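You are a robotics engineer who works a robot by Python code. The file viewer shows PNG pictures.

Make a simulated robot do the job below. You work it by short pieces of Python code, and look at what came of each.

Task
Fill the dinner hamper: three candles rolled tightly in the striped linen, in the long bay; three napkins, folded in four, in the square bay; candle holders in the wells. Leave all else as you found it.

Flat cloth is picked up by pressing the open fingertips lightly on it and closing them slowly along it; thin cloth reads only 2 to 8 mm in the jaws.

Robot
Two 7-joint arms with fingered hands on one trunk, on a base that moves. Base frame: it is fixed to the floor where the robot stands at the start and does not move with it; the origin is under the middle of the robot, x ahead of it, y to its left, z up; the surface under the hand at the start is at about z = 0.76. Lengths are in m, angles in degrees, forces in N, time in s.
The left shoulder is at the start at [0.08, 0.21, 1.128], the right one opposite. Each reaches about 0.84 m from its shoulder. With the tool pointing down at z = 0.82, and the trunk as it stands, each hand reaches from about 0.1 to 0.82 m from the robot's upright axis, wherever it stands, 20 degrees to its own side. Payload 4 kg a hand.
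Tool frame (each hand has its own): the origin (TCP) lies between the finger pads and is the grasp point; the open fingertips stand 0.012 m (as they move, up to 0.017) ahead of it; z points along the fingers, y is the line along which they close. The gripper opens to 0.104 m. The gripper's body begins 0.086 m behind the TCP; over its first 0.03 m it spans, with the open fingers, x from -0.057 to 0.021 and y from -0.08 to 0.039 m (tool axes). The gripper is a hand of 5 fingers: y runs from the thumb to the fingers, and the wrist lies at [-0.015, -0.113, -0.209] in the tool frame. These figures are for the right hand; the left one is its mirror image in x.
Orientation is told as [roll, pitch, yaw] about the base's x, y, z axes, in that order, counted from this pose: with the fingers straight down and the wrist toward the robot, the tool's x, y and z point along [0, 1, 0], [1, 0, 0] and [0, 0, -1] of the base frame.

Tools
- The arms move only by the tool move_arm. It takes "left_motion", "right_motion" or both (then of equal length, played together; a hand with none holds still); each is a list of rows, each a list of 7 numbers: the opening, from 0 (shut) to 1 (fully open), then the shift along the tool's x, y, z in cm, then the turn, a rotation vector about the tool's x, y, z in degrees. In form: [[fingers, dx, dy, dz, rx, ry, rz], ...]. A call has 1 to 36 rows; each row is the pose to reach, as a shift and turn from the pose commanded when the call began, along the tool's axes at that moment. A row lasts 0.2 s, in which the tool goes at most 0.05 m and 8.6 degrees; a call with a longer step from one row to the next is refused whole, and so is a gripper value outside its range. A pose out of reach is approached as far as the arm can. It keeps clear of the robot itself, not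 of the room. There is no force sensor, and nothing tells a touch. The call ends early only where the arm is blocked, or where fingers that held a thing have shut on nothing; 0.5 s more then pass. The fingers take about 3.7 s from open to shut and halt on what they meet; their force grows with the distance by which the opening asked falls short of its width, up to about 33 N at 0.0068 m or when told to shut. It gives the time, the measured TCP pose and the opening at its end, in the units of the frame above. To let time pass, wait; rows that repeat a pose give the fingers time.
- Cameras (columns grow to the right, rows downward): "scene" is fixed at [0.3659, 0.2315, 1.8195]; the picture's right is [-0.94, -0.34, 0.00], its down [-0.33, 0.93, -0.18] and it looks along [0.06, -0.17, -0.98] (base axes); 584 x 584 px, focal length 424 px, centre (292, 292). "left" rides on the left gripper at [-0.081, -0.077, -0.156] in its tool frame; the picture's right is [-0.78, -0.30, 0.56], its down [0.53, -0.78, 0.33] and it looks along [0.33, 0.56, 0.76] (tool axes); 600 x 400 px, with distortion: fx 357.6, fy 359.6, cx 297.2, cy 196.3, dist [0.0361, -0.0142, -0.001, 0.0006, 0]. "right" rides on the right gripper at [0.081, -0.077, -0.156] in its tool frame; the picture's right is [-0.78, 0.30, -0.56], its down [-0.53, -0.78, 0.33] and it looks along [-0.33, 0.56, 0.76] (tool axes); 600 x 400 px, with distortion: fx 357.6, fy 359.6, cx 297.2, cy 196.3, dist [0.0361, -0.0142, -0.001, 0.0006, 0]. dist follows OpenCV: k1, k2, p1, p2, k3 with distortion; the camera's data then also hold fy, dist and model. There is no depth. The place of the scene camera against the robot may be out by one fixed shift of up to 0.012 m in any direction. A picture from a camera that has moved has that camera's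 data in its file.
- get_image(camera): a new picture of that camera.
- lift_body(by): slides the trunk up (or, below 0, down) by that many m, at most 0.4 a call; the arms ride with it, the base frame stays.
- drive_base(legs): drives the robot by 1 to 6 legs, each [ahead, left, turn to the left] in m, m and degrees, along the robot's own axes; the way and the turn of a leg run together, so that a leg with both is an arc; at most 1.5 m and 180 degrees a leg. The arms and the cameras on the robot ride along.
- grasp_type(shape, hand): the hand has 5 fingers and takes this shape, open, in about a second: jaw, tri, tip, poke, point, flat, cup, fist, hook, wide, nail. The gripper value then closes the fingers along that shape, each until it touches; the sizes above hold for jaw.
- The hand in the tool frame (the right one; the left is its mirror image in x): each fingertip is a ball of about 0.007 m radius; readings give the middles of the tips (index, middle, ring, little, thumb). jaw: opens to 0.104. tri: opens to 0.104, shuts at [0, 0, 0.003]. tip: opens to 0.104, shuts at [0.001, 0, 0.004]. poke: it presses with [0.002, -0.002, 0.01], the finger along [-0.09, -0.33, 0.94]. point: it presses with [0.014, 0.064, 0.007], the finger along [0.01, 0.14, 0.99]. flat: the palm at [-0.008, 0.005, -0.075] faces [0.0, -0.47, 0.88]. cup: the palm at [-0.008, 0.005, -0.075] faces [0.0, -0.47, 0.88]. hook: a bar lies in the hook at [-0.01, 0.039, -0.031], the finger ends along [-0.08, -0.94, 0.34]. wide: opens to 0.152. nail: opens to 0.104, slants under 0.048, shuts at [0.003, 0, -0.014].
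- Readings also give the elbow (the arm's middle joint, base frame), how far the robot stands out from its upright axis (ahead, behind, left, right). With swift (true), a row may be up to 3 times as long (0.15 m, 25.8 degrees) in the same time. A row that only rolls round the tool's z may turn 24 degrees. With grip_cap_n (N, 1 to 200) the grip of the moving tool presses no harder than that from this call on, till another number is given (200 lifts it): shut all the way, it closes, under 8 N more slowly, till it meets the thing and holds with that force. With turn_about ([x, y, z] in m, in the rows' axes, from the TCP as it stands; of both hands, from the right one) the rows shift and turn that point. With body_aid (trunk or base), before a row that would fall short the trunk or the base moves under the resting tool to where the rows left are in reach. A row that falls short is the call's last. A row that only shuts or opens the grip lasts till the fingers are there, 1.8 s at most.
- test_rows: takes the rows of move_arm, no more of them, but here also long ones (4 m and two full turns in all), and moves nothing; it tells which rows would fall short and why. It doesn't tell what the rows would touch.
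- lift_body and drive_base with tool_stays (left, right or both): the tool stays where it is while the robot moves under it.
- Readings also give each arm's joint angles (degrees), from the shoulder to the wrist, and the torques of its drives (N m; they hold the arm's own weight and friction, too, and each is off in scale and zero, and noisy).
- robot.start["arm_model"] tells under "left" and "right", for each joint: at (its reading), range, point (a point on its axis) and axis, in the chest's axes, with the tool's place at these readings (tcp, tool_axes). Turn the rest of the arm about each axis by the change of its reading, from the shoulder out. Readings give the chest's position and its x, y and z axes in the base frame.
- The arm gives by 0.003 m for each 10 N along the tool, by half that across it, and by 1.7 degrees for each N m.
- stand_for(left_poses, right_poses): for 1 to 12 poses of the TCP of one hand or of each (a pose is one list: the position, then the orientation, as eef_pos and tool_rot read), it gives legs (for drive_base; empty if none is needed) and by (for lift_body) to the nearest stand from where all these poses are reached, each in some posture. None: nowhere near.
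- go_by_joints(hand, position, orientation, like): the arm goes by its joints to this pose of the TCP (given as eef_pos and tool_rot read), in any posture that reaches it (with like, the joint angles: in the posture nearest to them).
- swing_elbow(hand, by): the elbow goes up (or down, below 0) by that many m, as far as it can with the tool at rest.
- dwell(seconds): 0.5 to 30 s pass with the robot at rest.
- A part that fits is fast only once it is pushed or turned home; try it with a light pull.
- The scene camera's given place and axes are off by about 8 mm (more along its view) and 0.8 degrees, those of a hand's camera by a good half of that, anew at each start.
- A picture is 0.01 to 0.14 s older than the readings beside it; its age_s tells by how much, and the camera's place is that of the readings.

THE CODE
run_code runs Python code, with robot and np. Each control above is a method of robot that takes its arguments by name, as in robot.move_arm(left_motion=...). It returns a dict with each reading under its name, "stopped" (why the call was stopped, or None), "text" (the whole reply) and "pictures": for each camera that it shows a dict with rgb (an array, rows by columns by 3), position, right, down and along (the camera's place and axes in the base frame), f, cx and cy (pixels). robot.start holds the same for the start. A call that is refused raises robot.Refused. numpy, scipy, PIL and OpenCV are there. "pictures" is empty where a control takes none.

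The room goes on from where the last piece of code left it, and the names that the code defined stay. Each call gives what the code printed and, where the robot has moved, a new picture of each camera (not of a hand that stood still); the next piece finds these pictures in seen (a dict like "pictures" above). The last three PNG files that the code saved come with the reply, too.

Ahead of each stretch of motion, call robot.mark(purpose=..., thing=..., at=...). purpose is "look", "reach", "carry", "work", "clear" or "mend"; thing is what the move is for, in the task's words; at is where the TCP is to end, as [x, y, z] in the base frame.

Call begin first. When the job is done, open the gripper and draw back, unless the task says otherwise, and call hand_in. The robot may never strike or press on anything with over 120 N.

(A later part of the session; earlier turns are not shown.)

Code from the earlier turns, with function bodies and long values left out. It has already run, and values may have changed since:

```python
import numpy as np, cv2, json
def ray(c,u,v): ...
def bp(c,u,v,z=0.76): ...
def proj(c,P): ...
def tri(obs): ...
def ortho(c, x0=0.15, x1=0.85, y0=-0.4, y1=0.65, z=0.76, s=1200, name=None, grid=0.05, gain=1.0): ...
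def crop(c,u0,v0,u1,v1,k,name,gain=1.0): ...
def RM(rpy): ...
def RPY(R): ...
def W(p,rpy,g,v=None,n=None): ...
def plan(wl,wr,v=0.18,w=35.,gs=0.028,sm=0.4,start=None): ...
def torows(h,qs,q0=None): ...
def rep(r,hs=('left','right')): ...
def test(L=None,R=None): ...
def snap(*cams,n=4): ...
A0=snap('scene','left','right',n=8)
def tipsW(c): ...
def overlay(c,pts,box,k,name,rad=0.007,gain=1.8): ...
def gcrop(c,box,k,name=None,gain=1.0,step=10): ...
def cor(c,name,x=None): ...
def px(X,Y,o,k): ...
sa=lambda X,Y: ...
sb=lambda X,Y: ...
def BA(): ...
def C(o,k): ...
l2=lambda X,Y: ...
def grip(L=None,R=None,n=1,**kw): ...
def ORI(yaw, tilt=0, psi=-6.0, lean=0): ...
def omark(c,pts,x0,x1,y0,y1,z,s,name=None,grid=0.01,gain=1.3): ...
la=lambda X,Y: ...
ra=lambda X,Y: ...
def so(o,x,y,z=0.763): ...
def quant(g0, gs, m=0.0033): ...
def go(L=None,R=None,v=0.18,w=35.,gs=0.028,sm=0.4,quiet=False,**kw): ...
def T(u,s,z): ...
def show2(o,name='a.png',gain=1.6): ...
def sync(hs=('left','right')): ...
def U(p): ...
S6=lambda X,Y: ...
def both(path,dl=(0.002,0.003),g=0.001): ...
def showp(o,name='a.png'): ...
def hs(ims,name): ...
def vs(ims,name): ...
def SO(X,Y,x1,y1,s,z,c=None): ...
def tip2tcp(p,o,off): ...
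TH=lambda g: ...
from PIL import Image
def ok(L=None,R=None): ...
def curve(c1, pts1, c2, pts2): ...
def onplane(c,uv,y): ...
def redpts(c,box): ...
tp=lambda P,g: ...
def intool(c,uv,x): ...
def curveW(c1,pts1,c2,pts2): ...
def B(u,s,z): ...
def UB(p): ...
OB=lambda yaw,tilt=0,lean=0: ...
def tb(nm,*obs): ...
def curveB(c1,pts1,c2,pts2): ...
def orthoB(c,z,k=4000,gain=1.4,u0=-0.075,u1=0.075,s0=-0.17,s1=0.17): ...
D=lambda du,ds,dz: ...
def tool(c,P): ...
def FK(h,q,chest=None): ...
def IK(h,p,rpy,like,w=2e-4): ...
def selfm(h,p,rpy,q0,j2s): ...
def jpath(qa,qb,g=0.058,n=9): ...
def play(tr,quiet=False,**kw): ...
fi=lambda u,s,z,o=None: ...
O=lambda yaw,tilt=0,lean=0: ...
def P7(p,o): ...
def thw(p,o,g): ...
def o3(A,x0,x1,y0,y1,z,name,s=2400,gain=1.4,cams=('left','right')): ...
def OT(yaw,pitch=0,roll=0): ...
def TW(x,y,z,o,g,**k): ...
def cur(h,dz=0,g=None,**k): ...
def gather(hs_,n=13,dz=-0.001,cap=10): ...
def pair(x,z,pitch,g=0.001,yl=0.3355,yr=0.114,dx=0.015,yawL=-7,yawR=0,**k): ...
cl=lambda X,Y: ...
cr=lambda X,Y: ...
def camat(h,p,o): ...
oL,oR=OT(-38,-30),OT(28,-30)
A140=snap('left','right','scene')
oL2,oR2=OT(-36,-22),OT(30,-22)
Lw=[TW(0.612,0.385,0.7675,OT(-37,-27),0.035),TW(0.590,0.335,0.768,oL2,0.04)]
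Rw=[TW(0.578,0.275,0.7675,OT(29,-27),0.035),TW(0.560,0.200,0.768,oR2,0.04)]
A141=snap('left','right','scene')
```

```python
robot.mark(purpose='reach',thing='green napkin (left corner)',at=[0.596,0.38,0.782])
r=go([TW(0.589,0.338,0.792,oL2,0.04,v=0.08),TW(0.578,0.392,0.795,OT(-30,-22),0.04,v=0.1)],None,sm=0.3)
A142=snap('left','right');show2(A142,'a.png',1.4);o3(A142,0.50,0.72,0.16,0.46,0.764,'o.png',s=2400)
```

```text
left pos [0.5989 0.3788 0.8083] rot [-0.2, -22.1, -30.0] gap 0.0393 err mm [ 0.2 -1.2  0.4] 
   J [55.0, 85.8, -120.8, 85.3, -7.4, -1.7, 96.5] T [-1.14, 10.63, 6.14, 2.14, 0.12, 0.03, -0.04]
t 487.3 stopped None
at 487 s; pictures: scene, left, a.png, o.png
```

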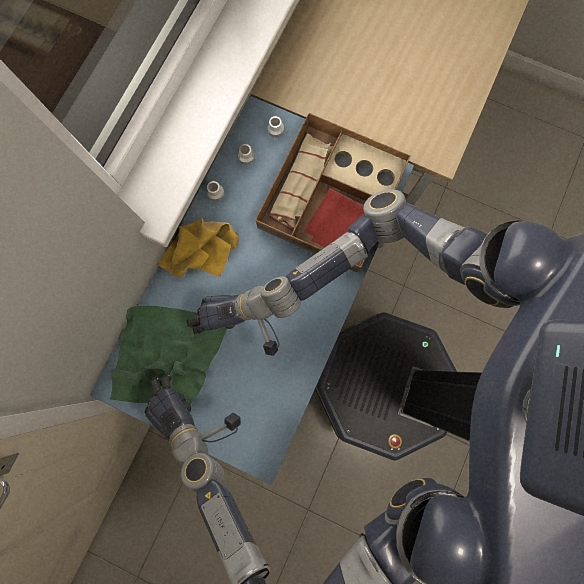

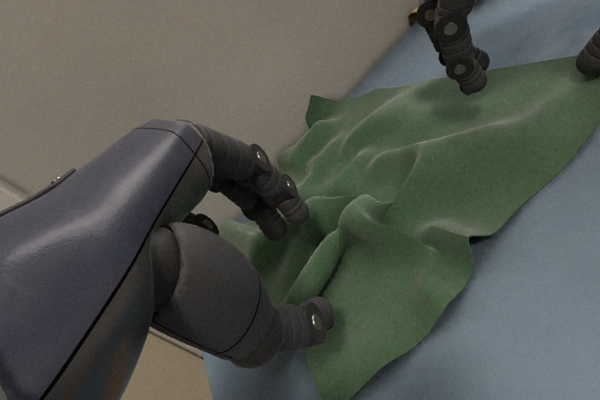

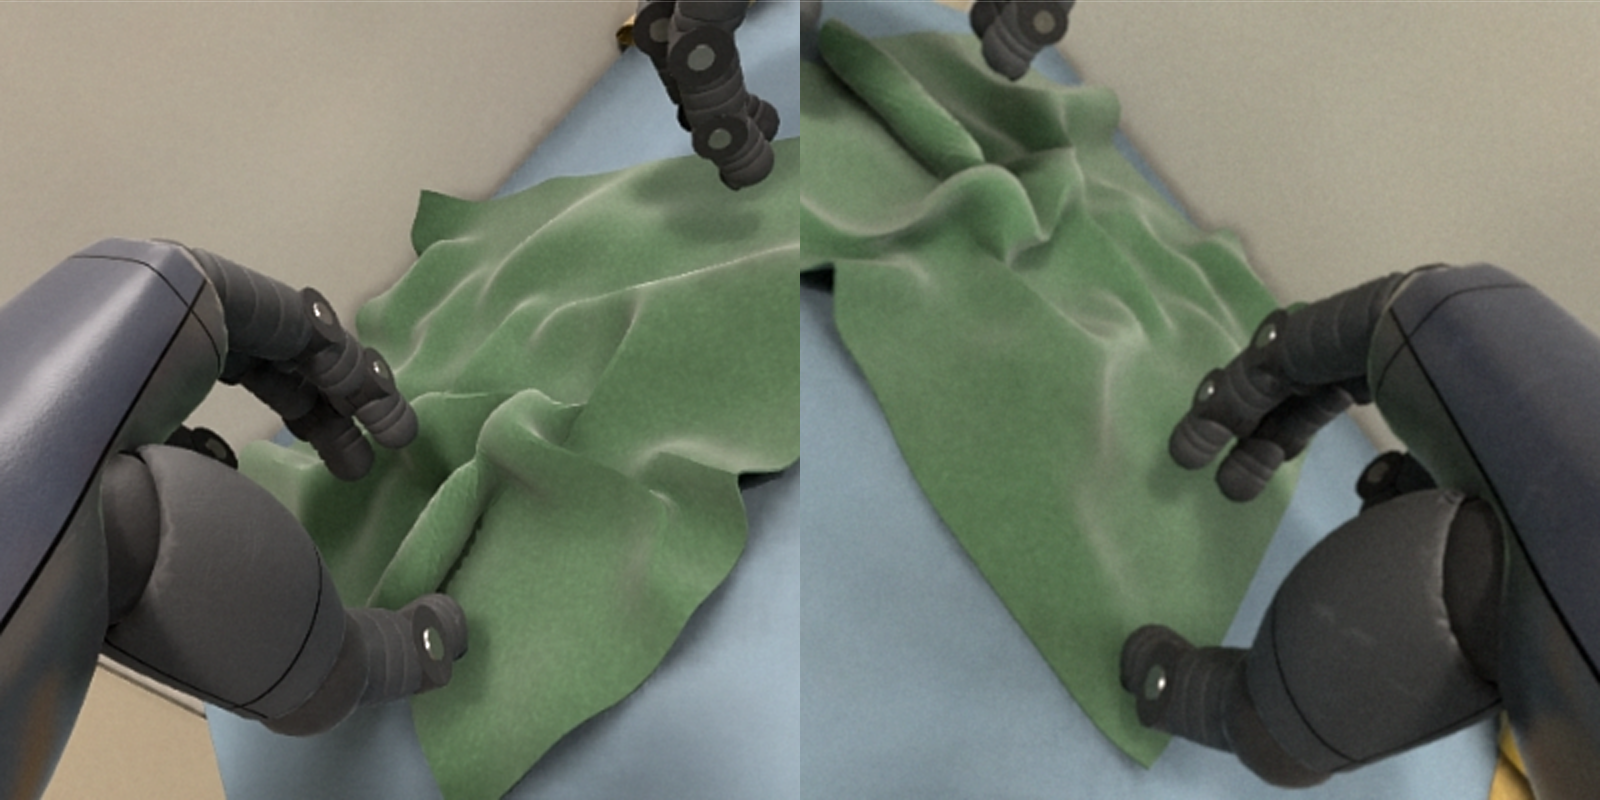

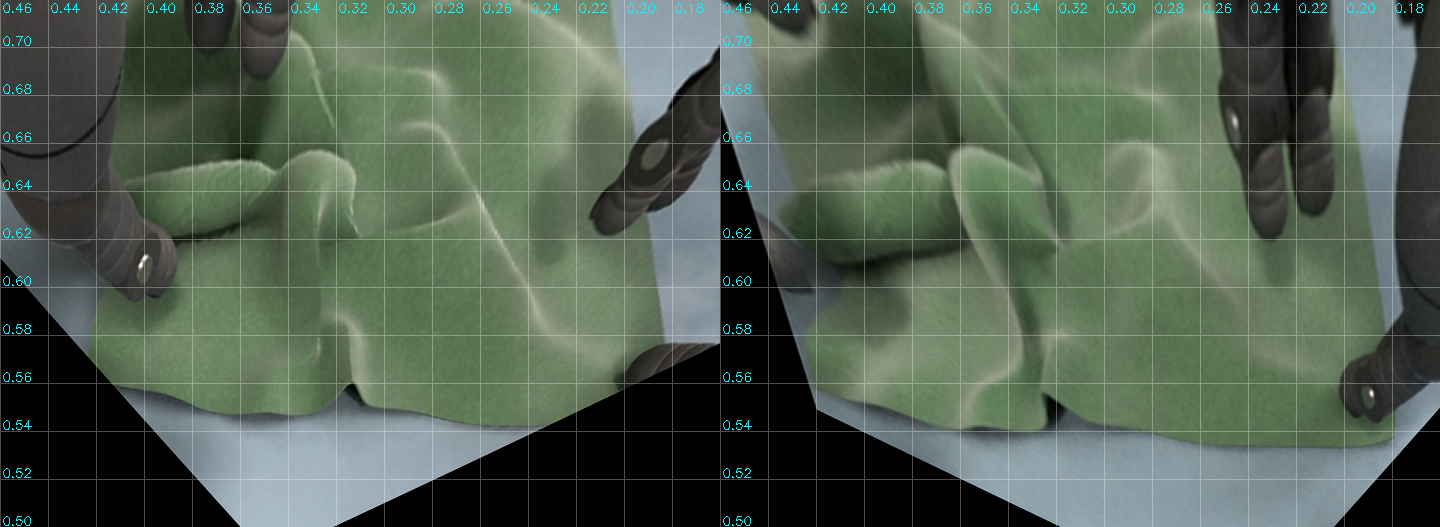

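```python
r=go([TW(0.5755,0.4025,0.7682,OT(-30,-22),0.04,v=0.06)],None,sm=0.2)
robot.mark(purpose='work',thing='green napkin (spread it flat)',at=[0.43,0.165,0.779])
Lw=[TW(0.52,0.402,0.7686,OT(-26,-15),0.048),TW(0.405,0.386,0.7690,OT(-14,-11),0.05)]
Rw=[TW(0.505,0.180,0.7686,OT(26,-15),0.048),TW(0.395,0.162,0.7690,OT(12,-11),0.05)]
r=go(Lw,Rw,v=0.09)
A143=snap('left','right','scene');show2(A143,'a.png',1.4);ortho(A143['scene'],0.34,0.76,0.06,0.50,0.763,2200,'s.png',grid=0.02,gain=2.0);o3(A143,0.36,0.70,0.10,0.44,0.763,'o.png',s=2000)
print(tipsW(A143['left'])[4],tipsW(A143['right'])[4])
```

```text
left pos [0.5955 0.3884 0.7828] rot [-0.2, -22.0, -30.1] gap 0.039 err mm [-0.7 -2.1  1.7] 
   J [56.7, 80.6, -120.2, 82.3, -9.8, 0.2, 93.4] T [-0.73, 9.85, 4.81, 1.8, 0.09, -0.06, -0.14]
t 488.6 stopped None
left pos [0.4347 0.3778 0.7789] rot [0.0, -10.9, -14.0] gap 0.0489 err mm [-0.2 -0.7  0.8] 
   J [61.6, 91.5, -135.5, 119.1, -3.7, -38.8, 104.1] T [-1.18, 6.82, 3.24, 3.57, -0.2, -0.1, -0.06]
right pos [0.4249 0.1675 0.7789] rot [0.1, -11.0, 12.2] gap 0.0491 err mm [-0.3 -0.9  0.8] 
   J [39.1, 29.1, -97.4, 112.1, -9.1, -77.3, 54.9] T [-0.74, 3.35, 2.13, 3.31, -0.35, 0.05, -0.13]
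t 491.5 stopped None
[0.4049 0.3848 0.7694] [0.3943 0.1615 0.7689]
at 491 s; pictures: scene, right, left, a.png, s.png, o.png
```

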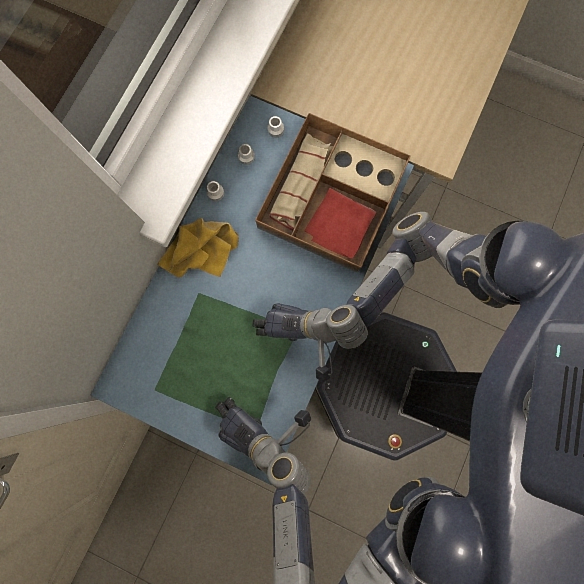

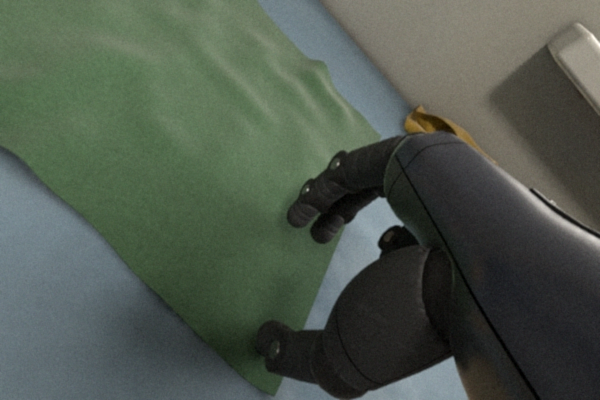

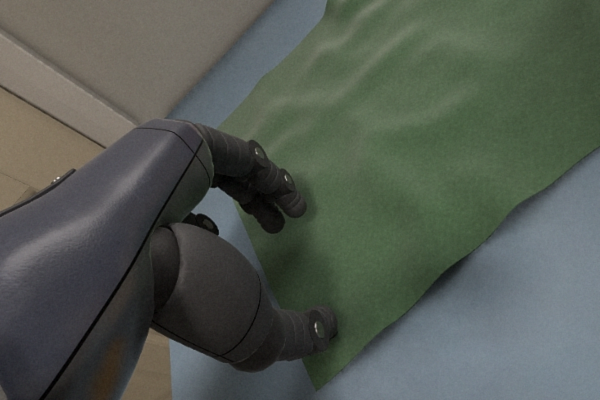

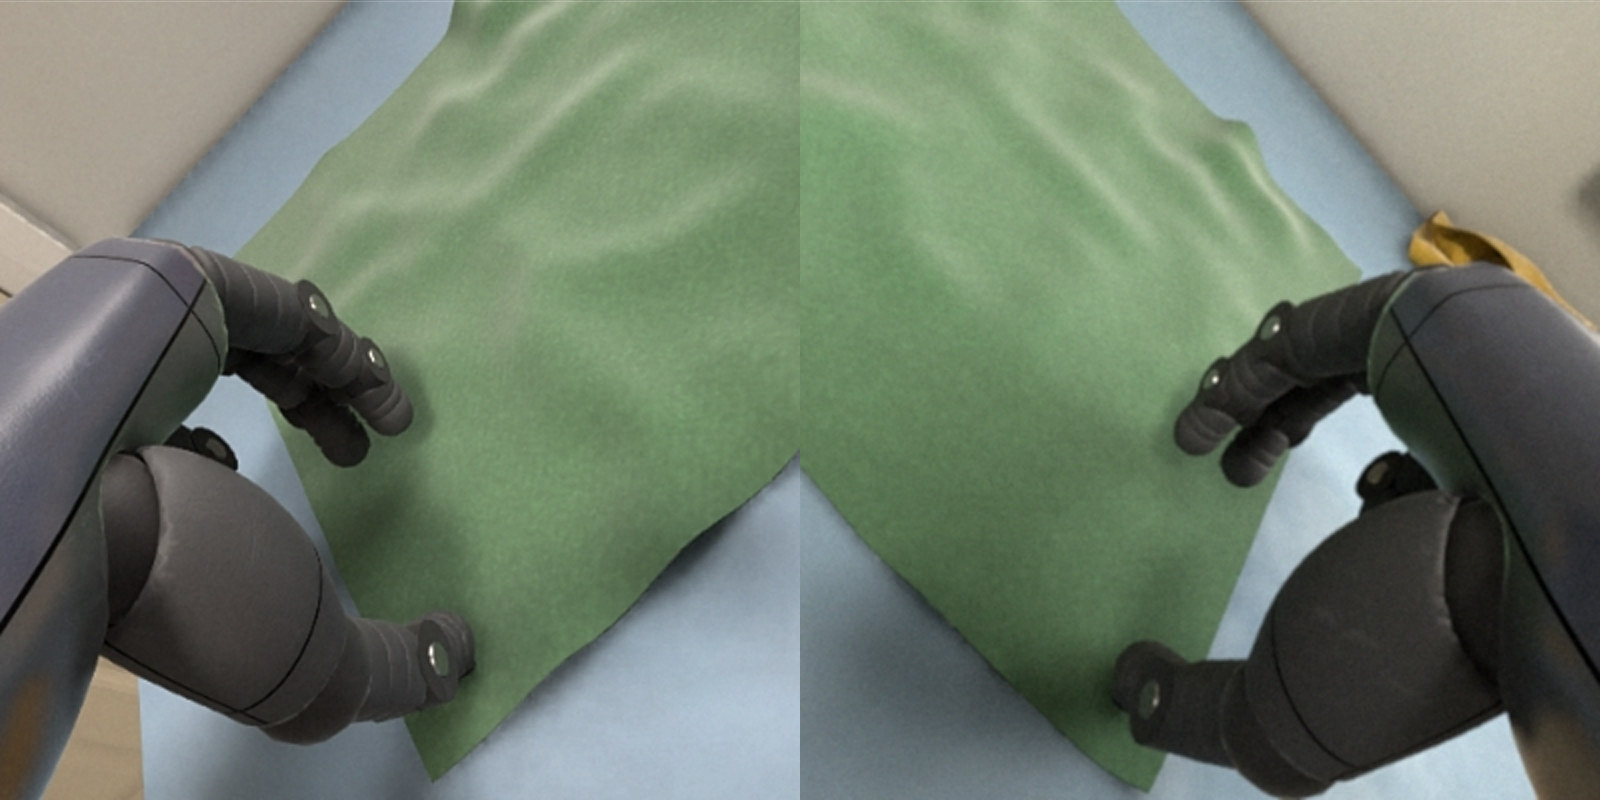

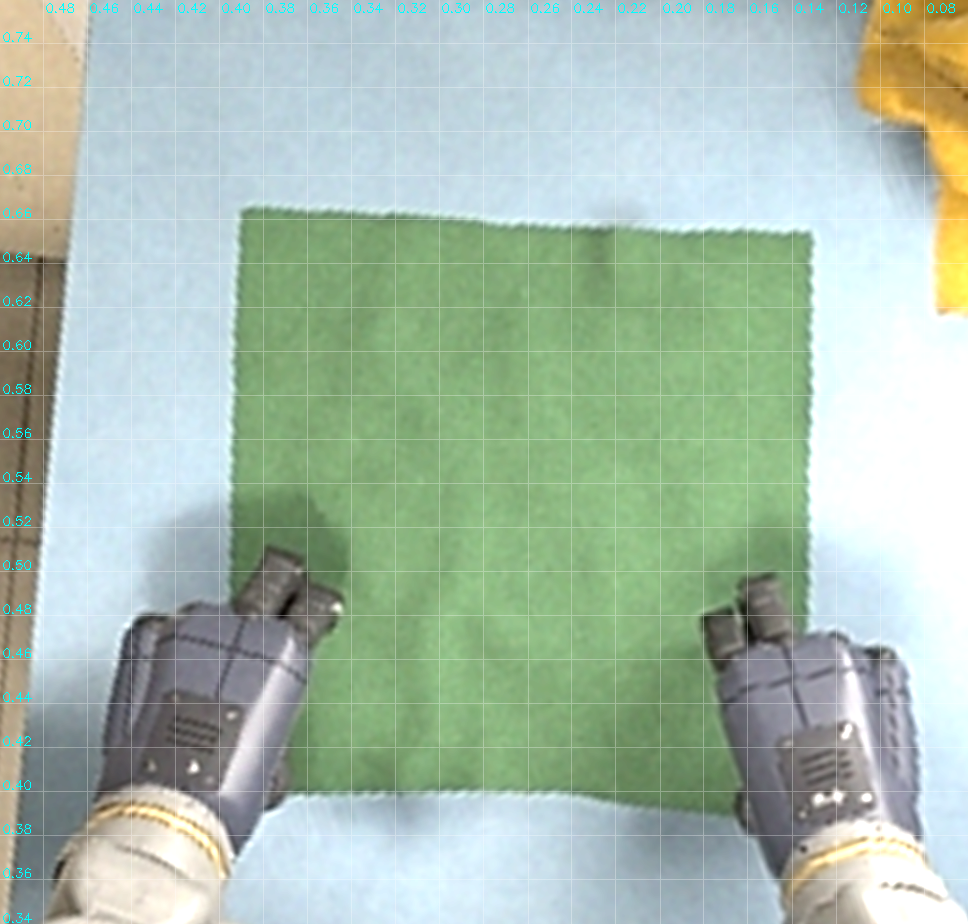

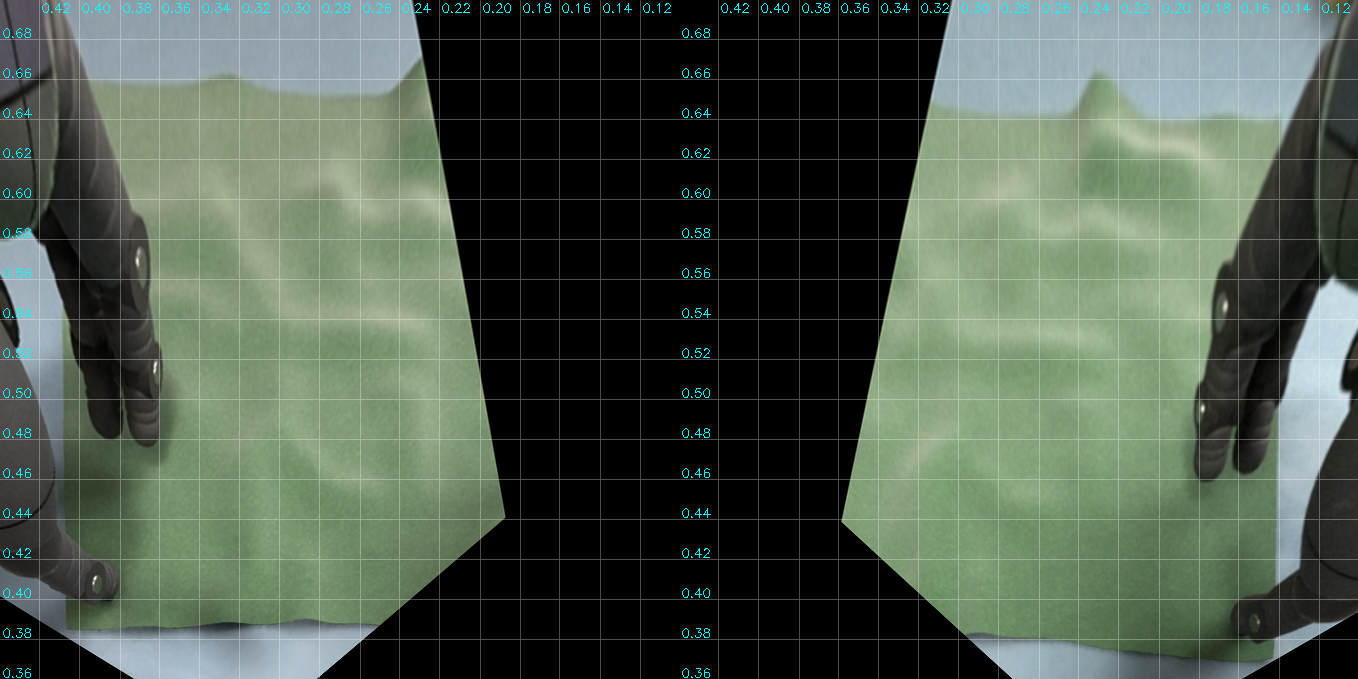

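```python
robot.mark(purpose='reach',thing='green napkin (middles of the side edges)',at=[0.509,0.164,0.7706])
oL,oR=OT(-6,0),OT(1,0)
Lw=[cur('left',0.014,v=0.08),W((0.511,0.385,0.792),oL,0.056),W((0.519,0.385,0.784),oL,0.056,v=0.08),W((0.519,0.385,0.7706),oL,0.056,v=0.04)]
Rw=[cur('right',0.014,v=0.08),W((0.501,0.164,0.792),oR,0.056),W((0.509,0.164,0.784),oR,0.056,v=0.08),W((0.509,0.164,0.7706),oR,0.056,v=0.04)]
print(ok(Lw,Rw))
r=go(Lw,Rw,v=0.14,sm=0.3)
print(r['left_fingertips'],r['right_fingertips'])
robot.mark(purpose='work',thing='green napkin (gather for the first fold)',at=[0.509,0.164,0.7706])
r=go([W((0.519,0.385,0.7701),oL,0.028,n=7)],[W((0.509,0.164,0.7701),oR,0.028,n=7)],sm=0.0001,grip_cap_n=10)
A144=snap('left','right','scene');show2(A144,'a.png',1.4);ortho(A144['scene'],0.34,0.76,0.06,0.50,0.763,2200,'s.png',grid=0.02,gain=2.0)
```

```text
OK
left pos [0.5191 0.3836 0.7721] rot [0.2, -0.3, -6.3] gap 0.0551 err mm [ 0.1 -1.4  1.5] 
   J [57.3, 74.9, -108.7, 99.6, 39.5, -49.7, 56.6] T [-0.7, 7.79, 4.88, 3.04, -0.14, 0.28, -0.09]
right pos [0.5087 0.1632 0.7716] rot [-0.1, 0.0, 1.3] gap 0.0546 err mm [-0.3 -0.8  1. ] 
   J [15.8, 40.7, -69.8, 91.2, 8.0, -83.3, 56.0] T [-0.96, 7.07, 3.23, 2.7, -0.31, 0.14, -0.01]
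t 494.6 stopped None
[[-0.0087, 0.0348, 0.0041], [0.0077, 0.0349, 0.0042], [0.0245, -0.0068, -0.0558], [0.0372, -0.0077, -0.0624], [0.0012, -0.0362, 0.0027]] [[0.0085, 0.0348, 0.0043], [-0.0082, 0.0348, 0.0041], [-0.025, -0.0077, -0.055], [-0.0363, -0.0076, -0.0618], [-0.0001, -0.0353, 0.0029]]
left pos [0.5191 0.3834 0.7719] rot [0.1, -0.3, -6.3] gap 0.0276 err mm [ 0.1 -1.6  1.8] 
   J [57.2, 74.9, -108.7, 99.6, 39.6, -49.6, 56.5] T [-0.79, 8.07, 4.36, 2.5, -0.1, 0.21, -0.1]
right pos [0.5085 0.1634 0.7718] rot [-0.1, 0.1, 1.3] gap 0.0273 err mm [-0.5 -0.6  1.7] 
   J [15.7, 40.7, -69.7, 91.2, 8.1, -83.4, 56.0] T [-0.85, 6.63, 2.63, 2.92, -0.33, 0.08, -0.06]
t 498.8 stopped None
at 499 s; pictures: scene, right, left, a.png, s.png
```

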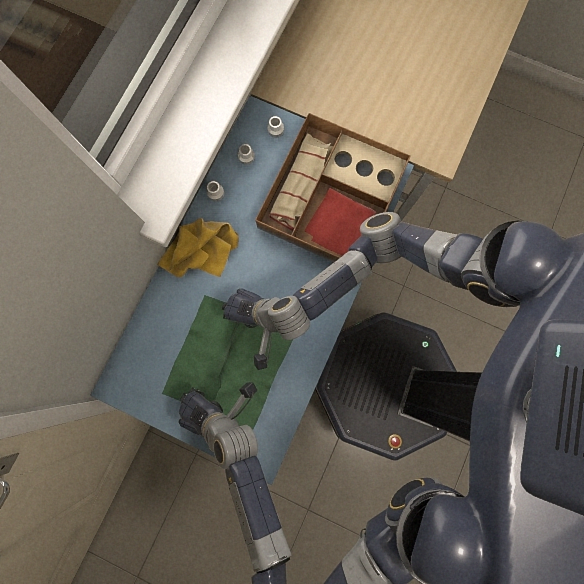

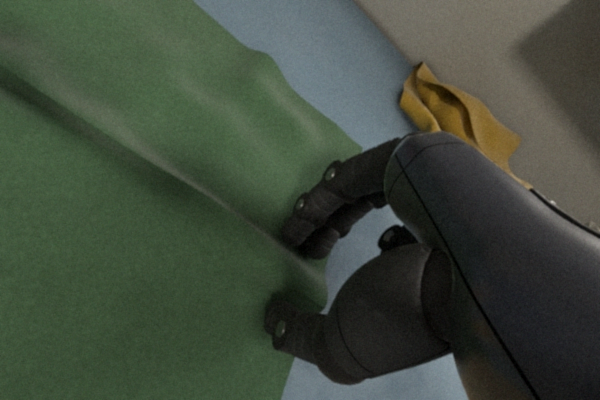

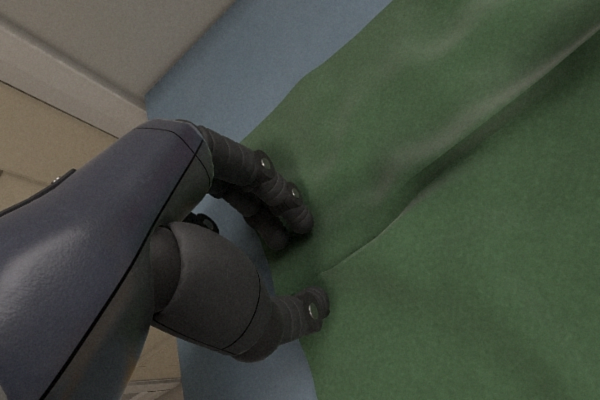

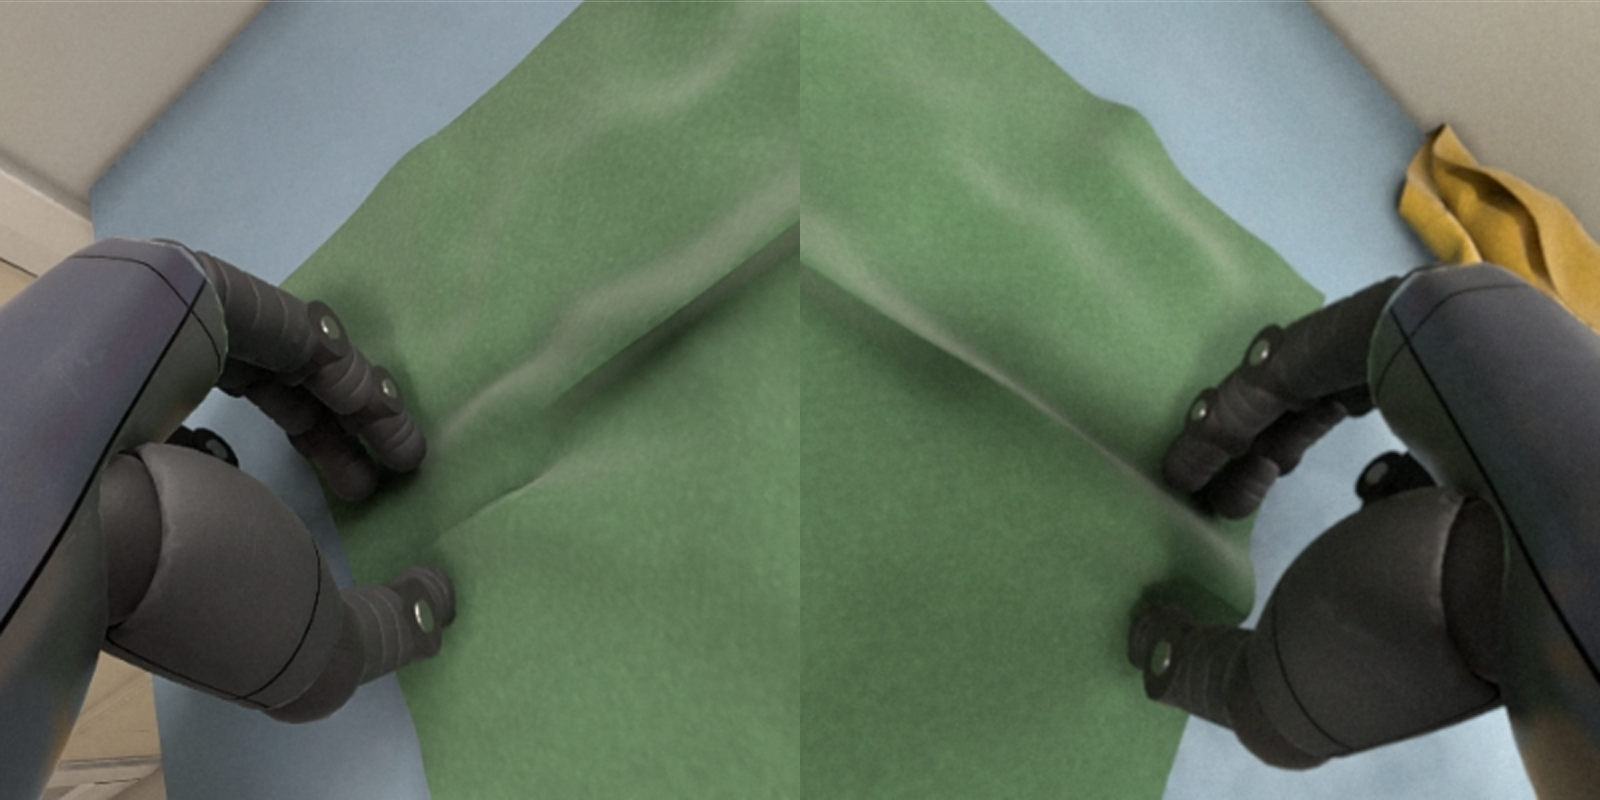

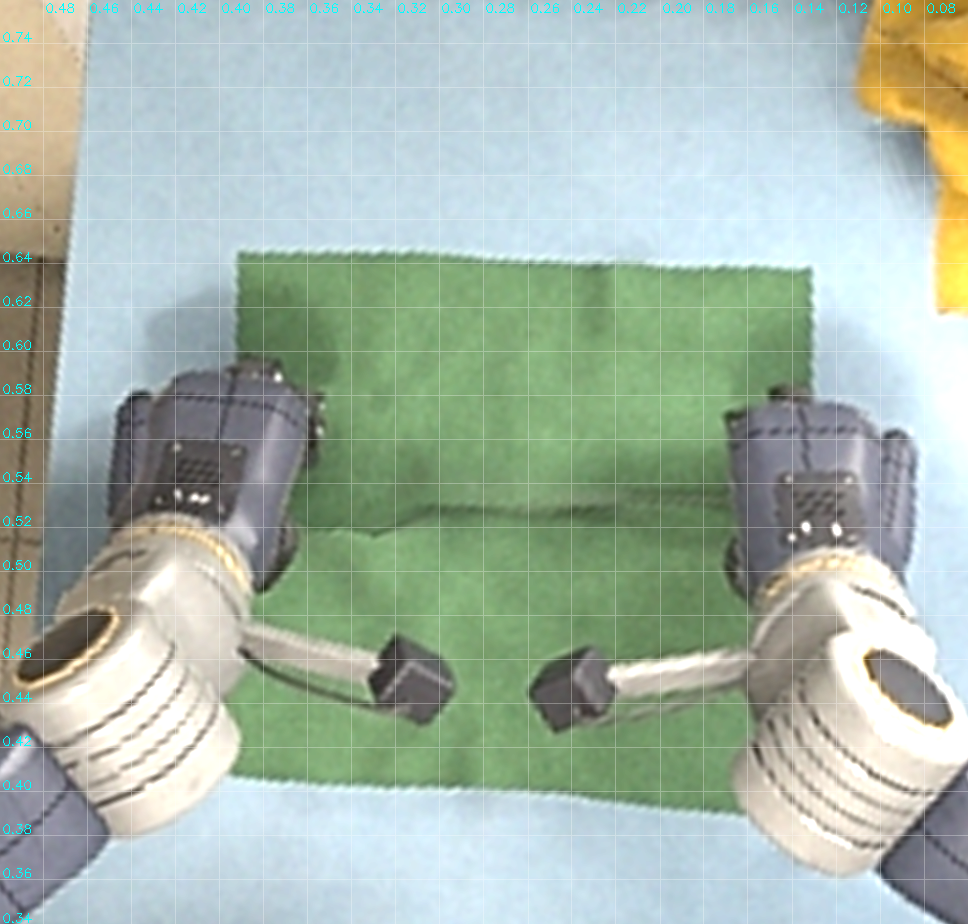

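```python
print(tipsW(A144['left'])[[0,1,4]],tipsW(A144['right'])[[0,1,4]])
Image.fromarray(np.hstack([gcrop(A144['left'],(250,170,410,340),5,None,2.6,10),gcrop(A144['right'],(220,180,380,350),5,None,2.6,10)])).save('c.png')
o3(A144,0.42,0.68,0.10,0.44,0.763,'o.png',s=2200,gain=2)
```

```text
[[0.5376 0.3735 0.7691]
 [0.54   0.3897 0.7687]
 [0.4995 0.3854 0.7697]] [[0.5288 0.1716 0.7674]
 [0.5294 0.1547 0.7677]
 [0.487  0.1627 0.7692]]
at 499 s; pictures: c.png, o.png
```

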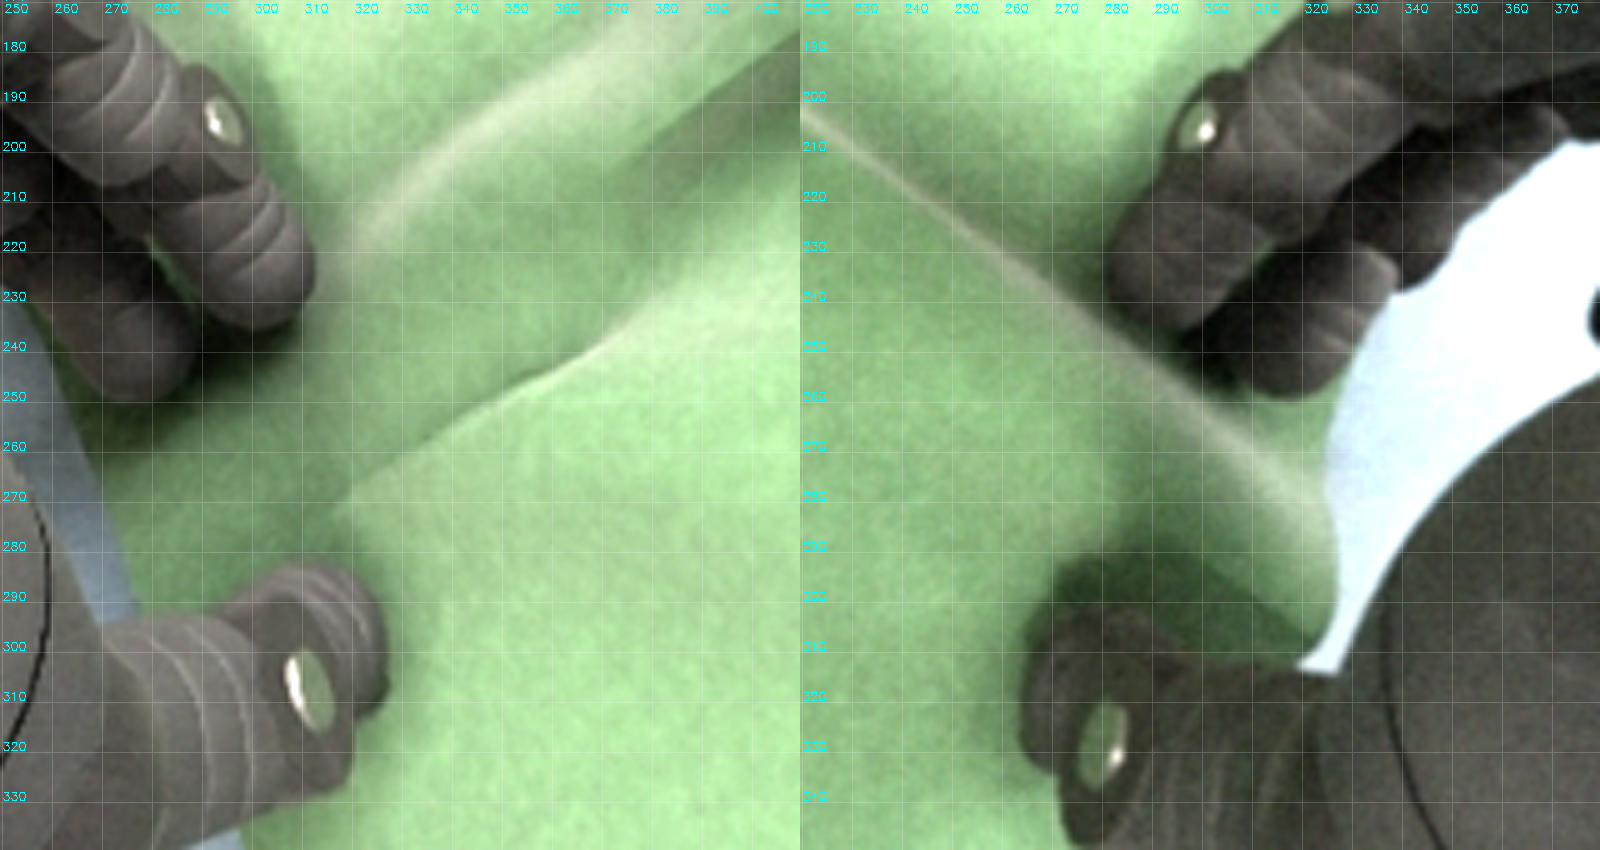

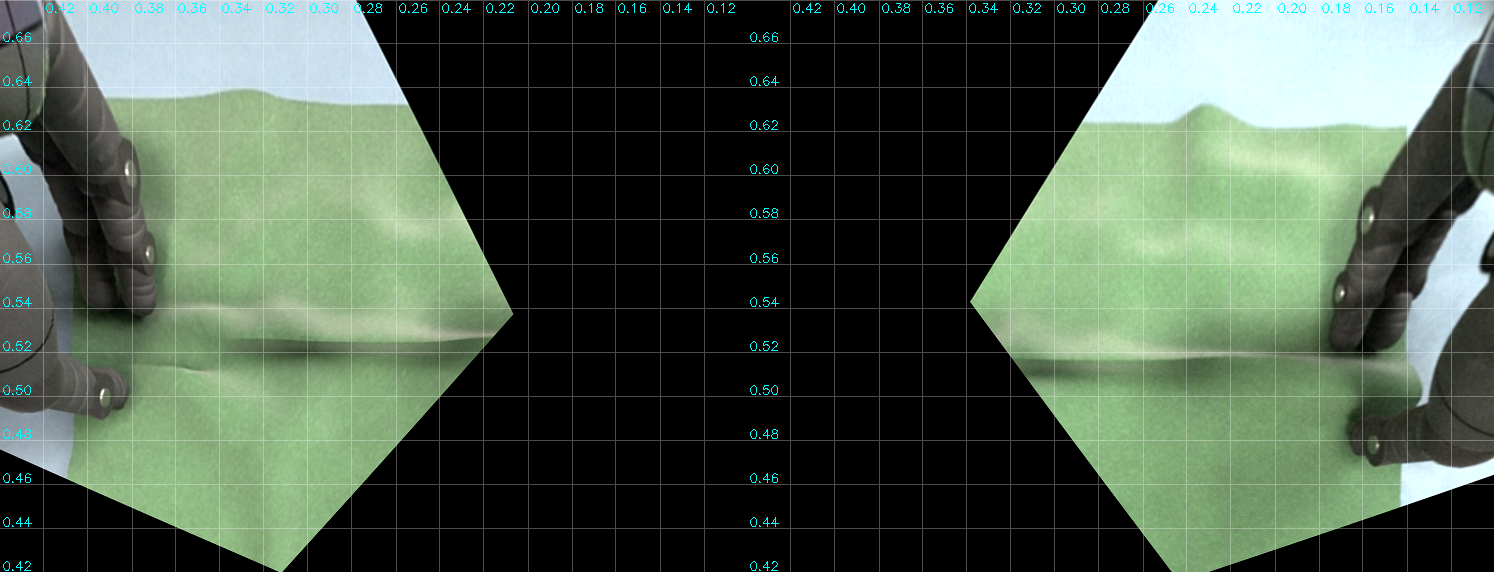

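```python
oL,oR=OT(-6,-0.8),OT(1,-1.8)
r=go([W((0.519,0.385,0.7700),oL,0.028,n=1),W((0.519,0.385,0.7705),oL,0.001,n=7)],[W((0.509,0.164,0.7698),oR,0.028,n=1),W((0.509,0.164,0.7705),oR,0.001,n=7)],sm=0.0001,grip_cap_n=10)
print(r['left_fingertips'],r['right_fingertips'])
if min(r['left_finger_gap'],r['right_finger_gap'])>0.002:
    robot.mark(purpose='work',thing='green napkin (first fold)',at=[0.512,0.162,0.80])
    r=go([W((0.521,0.386,0.80),OT(-6,-3),0.001,v=0.06)],[W((0.511,0.163,0.80),OT(1,-3),0.001,v=0.06)])
A145=snap('left','right','scene');show2(A145,'a.png',1.6);ortho(A145['scene'],0.34,0.76,0.06,0.50,0.763,2200,'s.png',grid=0.02,gain=2.0)
```

```text
left pos [0.5189 0.3833 0.7715] rot [-0.2, -0.9, -6.3] gap 0.0065 err mm [-0.1 -1.7  1. ] 
   J [57.9, 74.4, -108.8, 100.0, 38.5, -49.1, 56.9] T [-0.3, 8.64, 4.68, 3.01, -0.28, 0.16, -0.17]
right pos [0.5089 0.1633 0.77  ] rot [0.0, -1.7, 0.9] gap 0.0122 err mm [-0.1 -0.7 -0.5] 
   J [16.4, 39.6, -70.8, 92.0, 5.5, -82.4, 57.0] T [-0.47, 7.35, 3.65, 3.33, -0.64, 0.34, -0.07]
t 502.7 stopped None
[[-0.0082, 0.009, 0.0029], [0.0091, 0.0071, 0.0028], [0.0259, -0.0047, -0.0651], [0.0372, -0.0061, -0.0699], [-0.0003, -0.0056, 0.0003]] [[0.0085, 0.0102, 0.0013], [-0.0088, 0.0099, 0.0018], [-0.025, -0.0041, -0.0649], [-0.0368, -0.0054, -0.0699], [0.0008, -0.0045, 0.0]]
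left pos [0.5211 0.3844 0.7997] rot [0.0, -2.8, -6.2] gap 0.0055 err mm [ 0.1 -1.6 -0.3] 
   J [59.0, 77.3, -106.8, 103.3, 39.6, -50.4, 57.6] T [-0.29, 9.17, 6.13, 3.54, -0.41, 0.54, -0.13]
right pos [0.5107 0.1622 0.8   ] rot [0.0, -2.8, 0.9] gap 0.0122 err mm [-0.3 -0.8  0. ] 
   J [16.0, 42.5, -69.6, 95.1, 7.3, -86.2, 56.9] T [-0.26, 7.5, 3.88, 3.64, -0.67, 0.52, -0.08]
t 504.2 stopped None
at 504 s; pictures: scene, right, left, a.png, s.png
```

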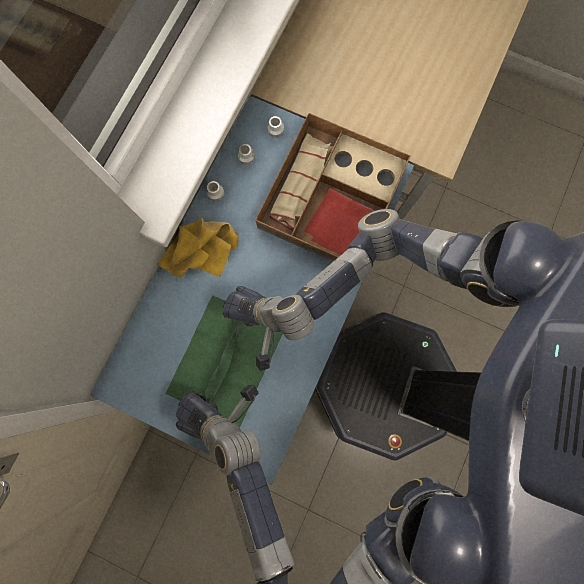

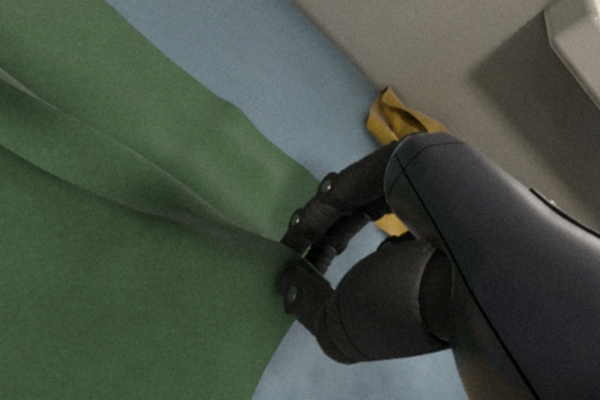

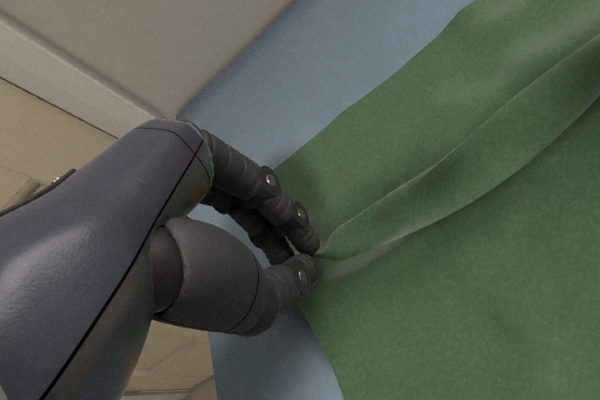

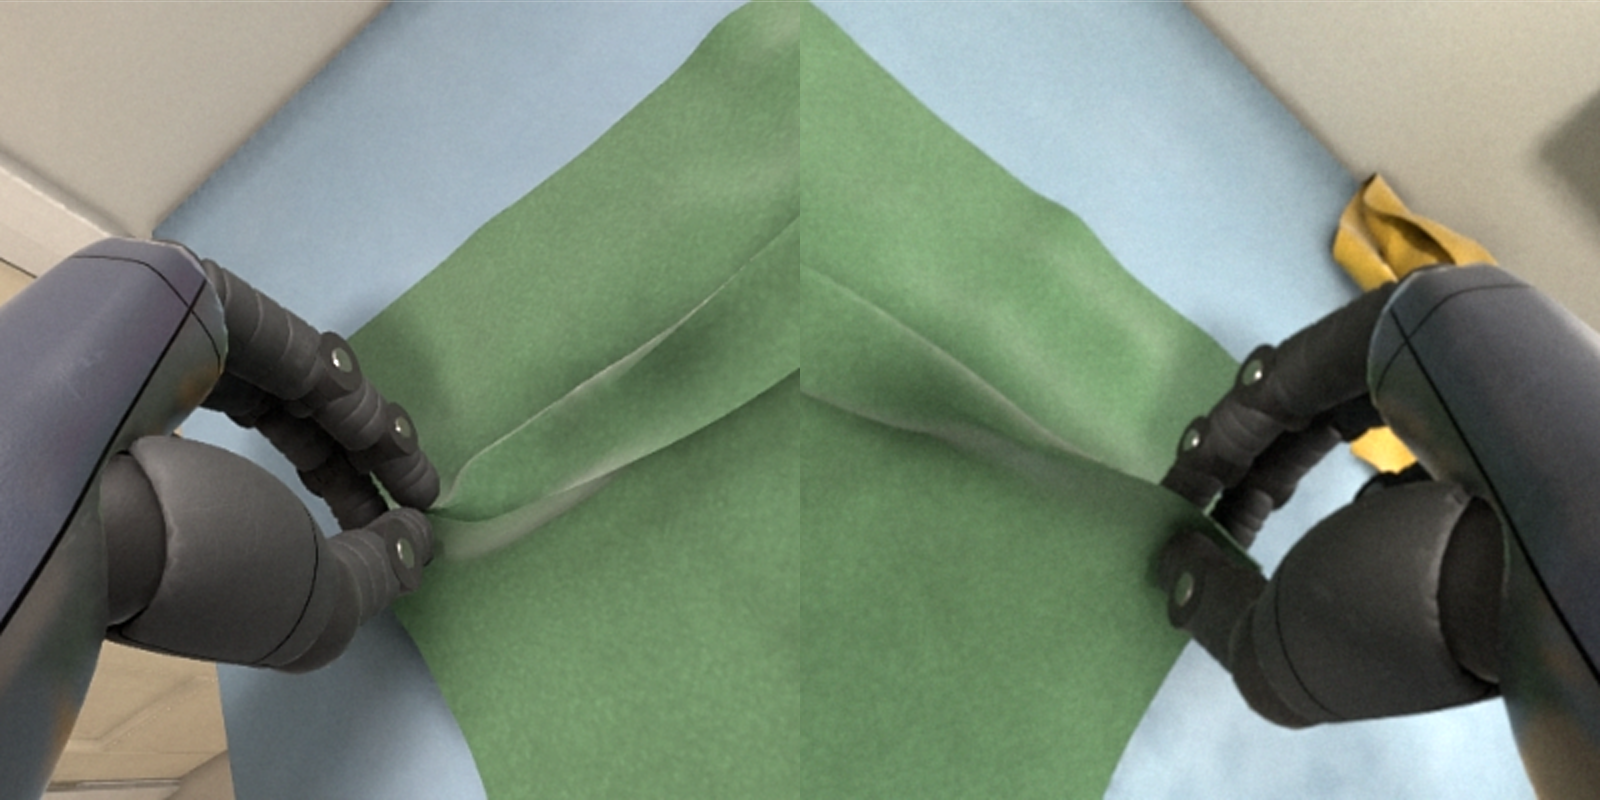

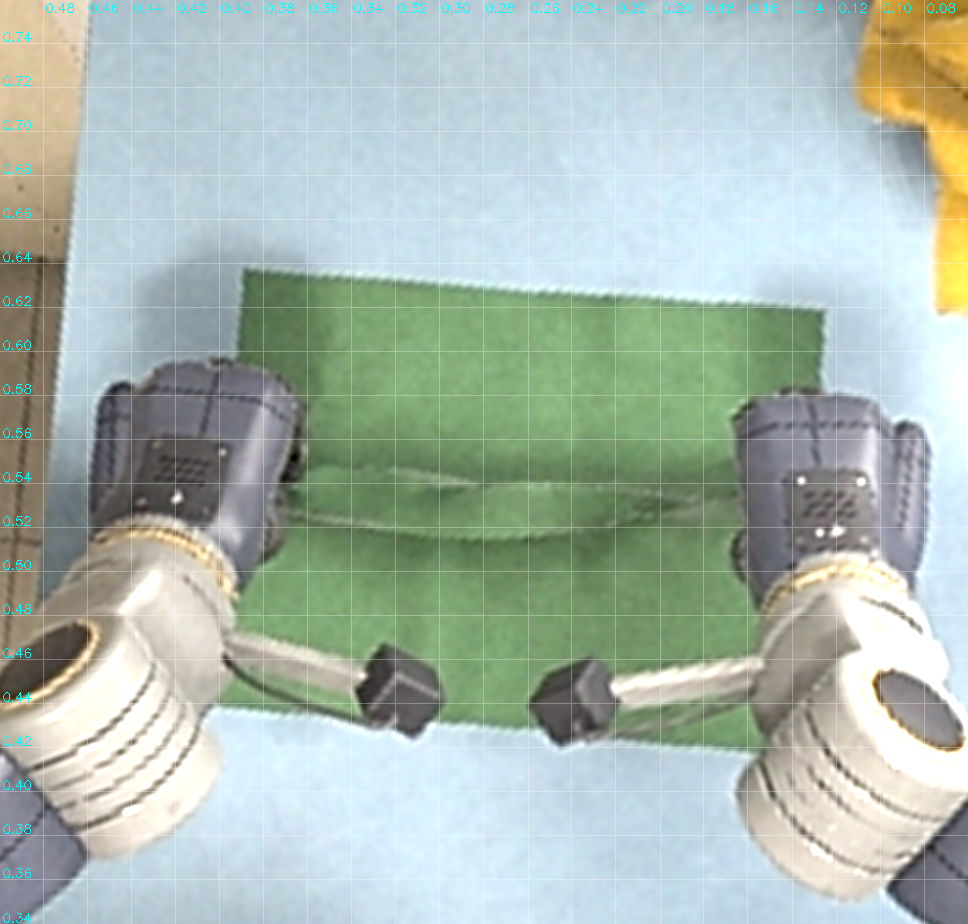

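```python
def pr(x,z,pitch,g=0.001,**k): return pair(x,z,pitch,g,yl=0.3865,yr=0.1625,dx=0.010,yawL=-6,yawR=1,**k)
seq=[pr(0.53,0.87,-7,v=0.1),pr(0.572,0.915,-10,v=0.1)]
robot.mark(purpose='work',thing='green napkin (first fold)',at=[0.572,0.1625,0.915])
r=go([a for a,b in seq],[b for a,b in seq],sm=0.6)
A146=snap('left','right','scene');show2(A146,'a.png',1.6)
```

```text
left pos [0.5822 0.3854 0.9147] rot [0.0, -10.0, -6.1] gap 0.006 err mm [ 0.2 -1.1 -0.3] 
   J [55.3, 89.2, -94.4, 99.9, 52.8, -51.6, 52.5] T [0.3, 10.2, 6.91, 2.54, -0.49, 0.55, -0.09]
right pos [0.572 0.162 0.915] rot [0.2, -9.9, 0.9] gap 0.0122 err mm [ 0.  -0.5  0. ] 
   J [10.7, 58.0, -60.0, 92.2, 14.2, -90.4, 53.3] T [-0.72, 9.29, 4.13, 2.61, -0.84, 0.45, 0.04]
t 506.7 stopped None
at 507 s; pictures: scene, right, left, a.png
```

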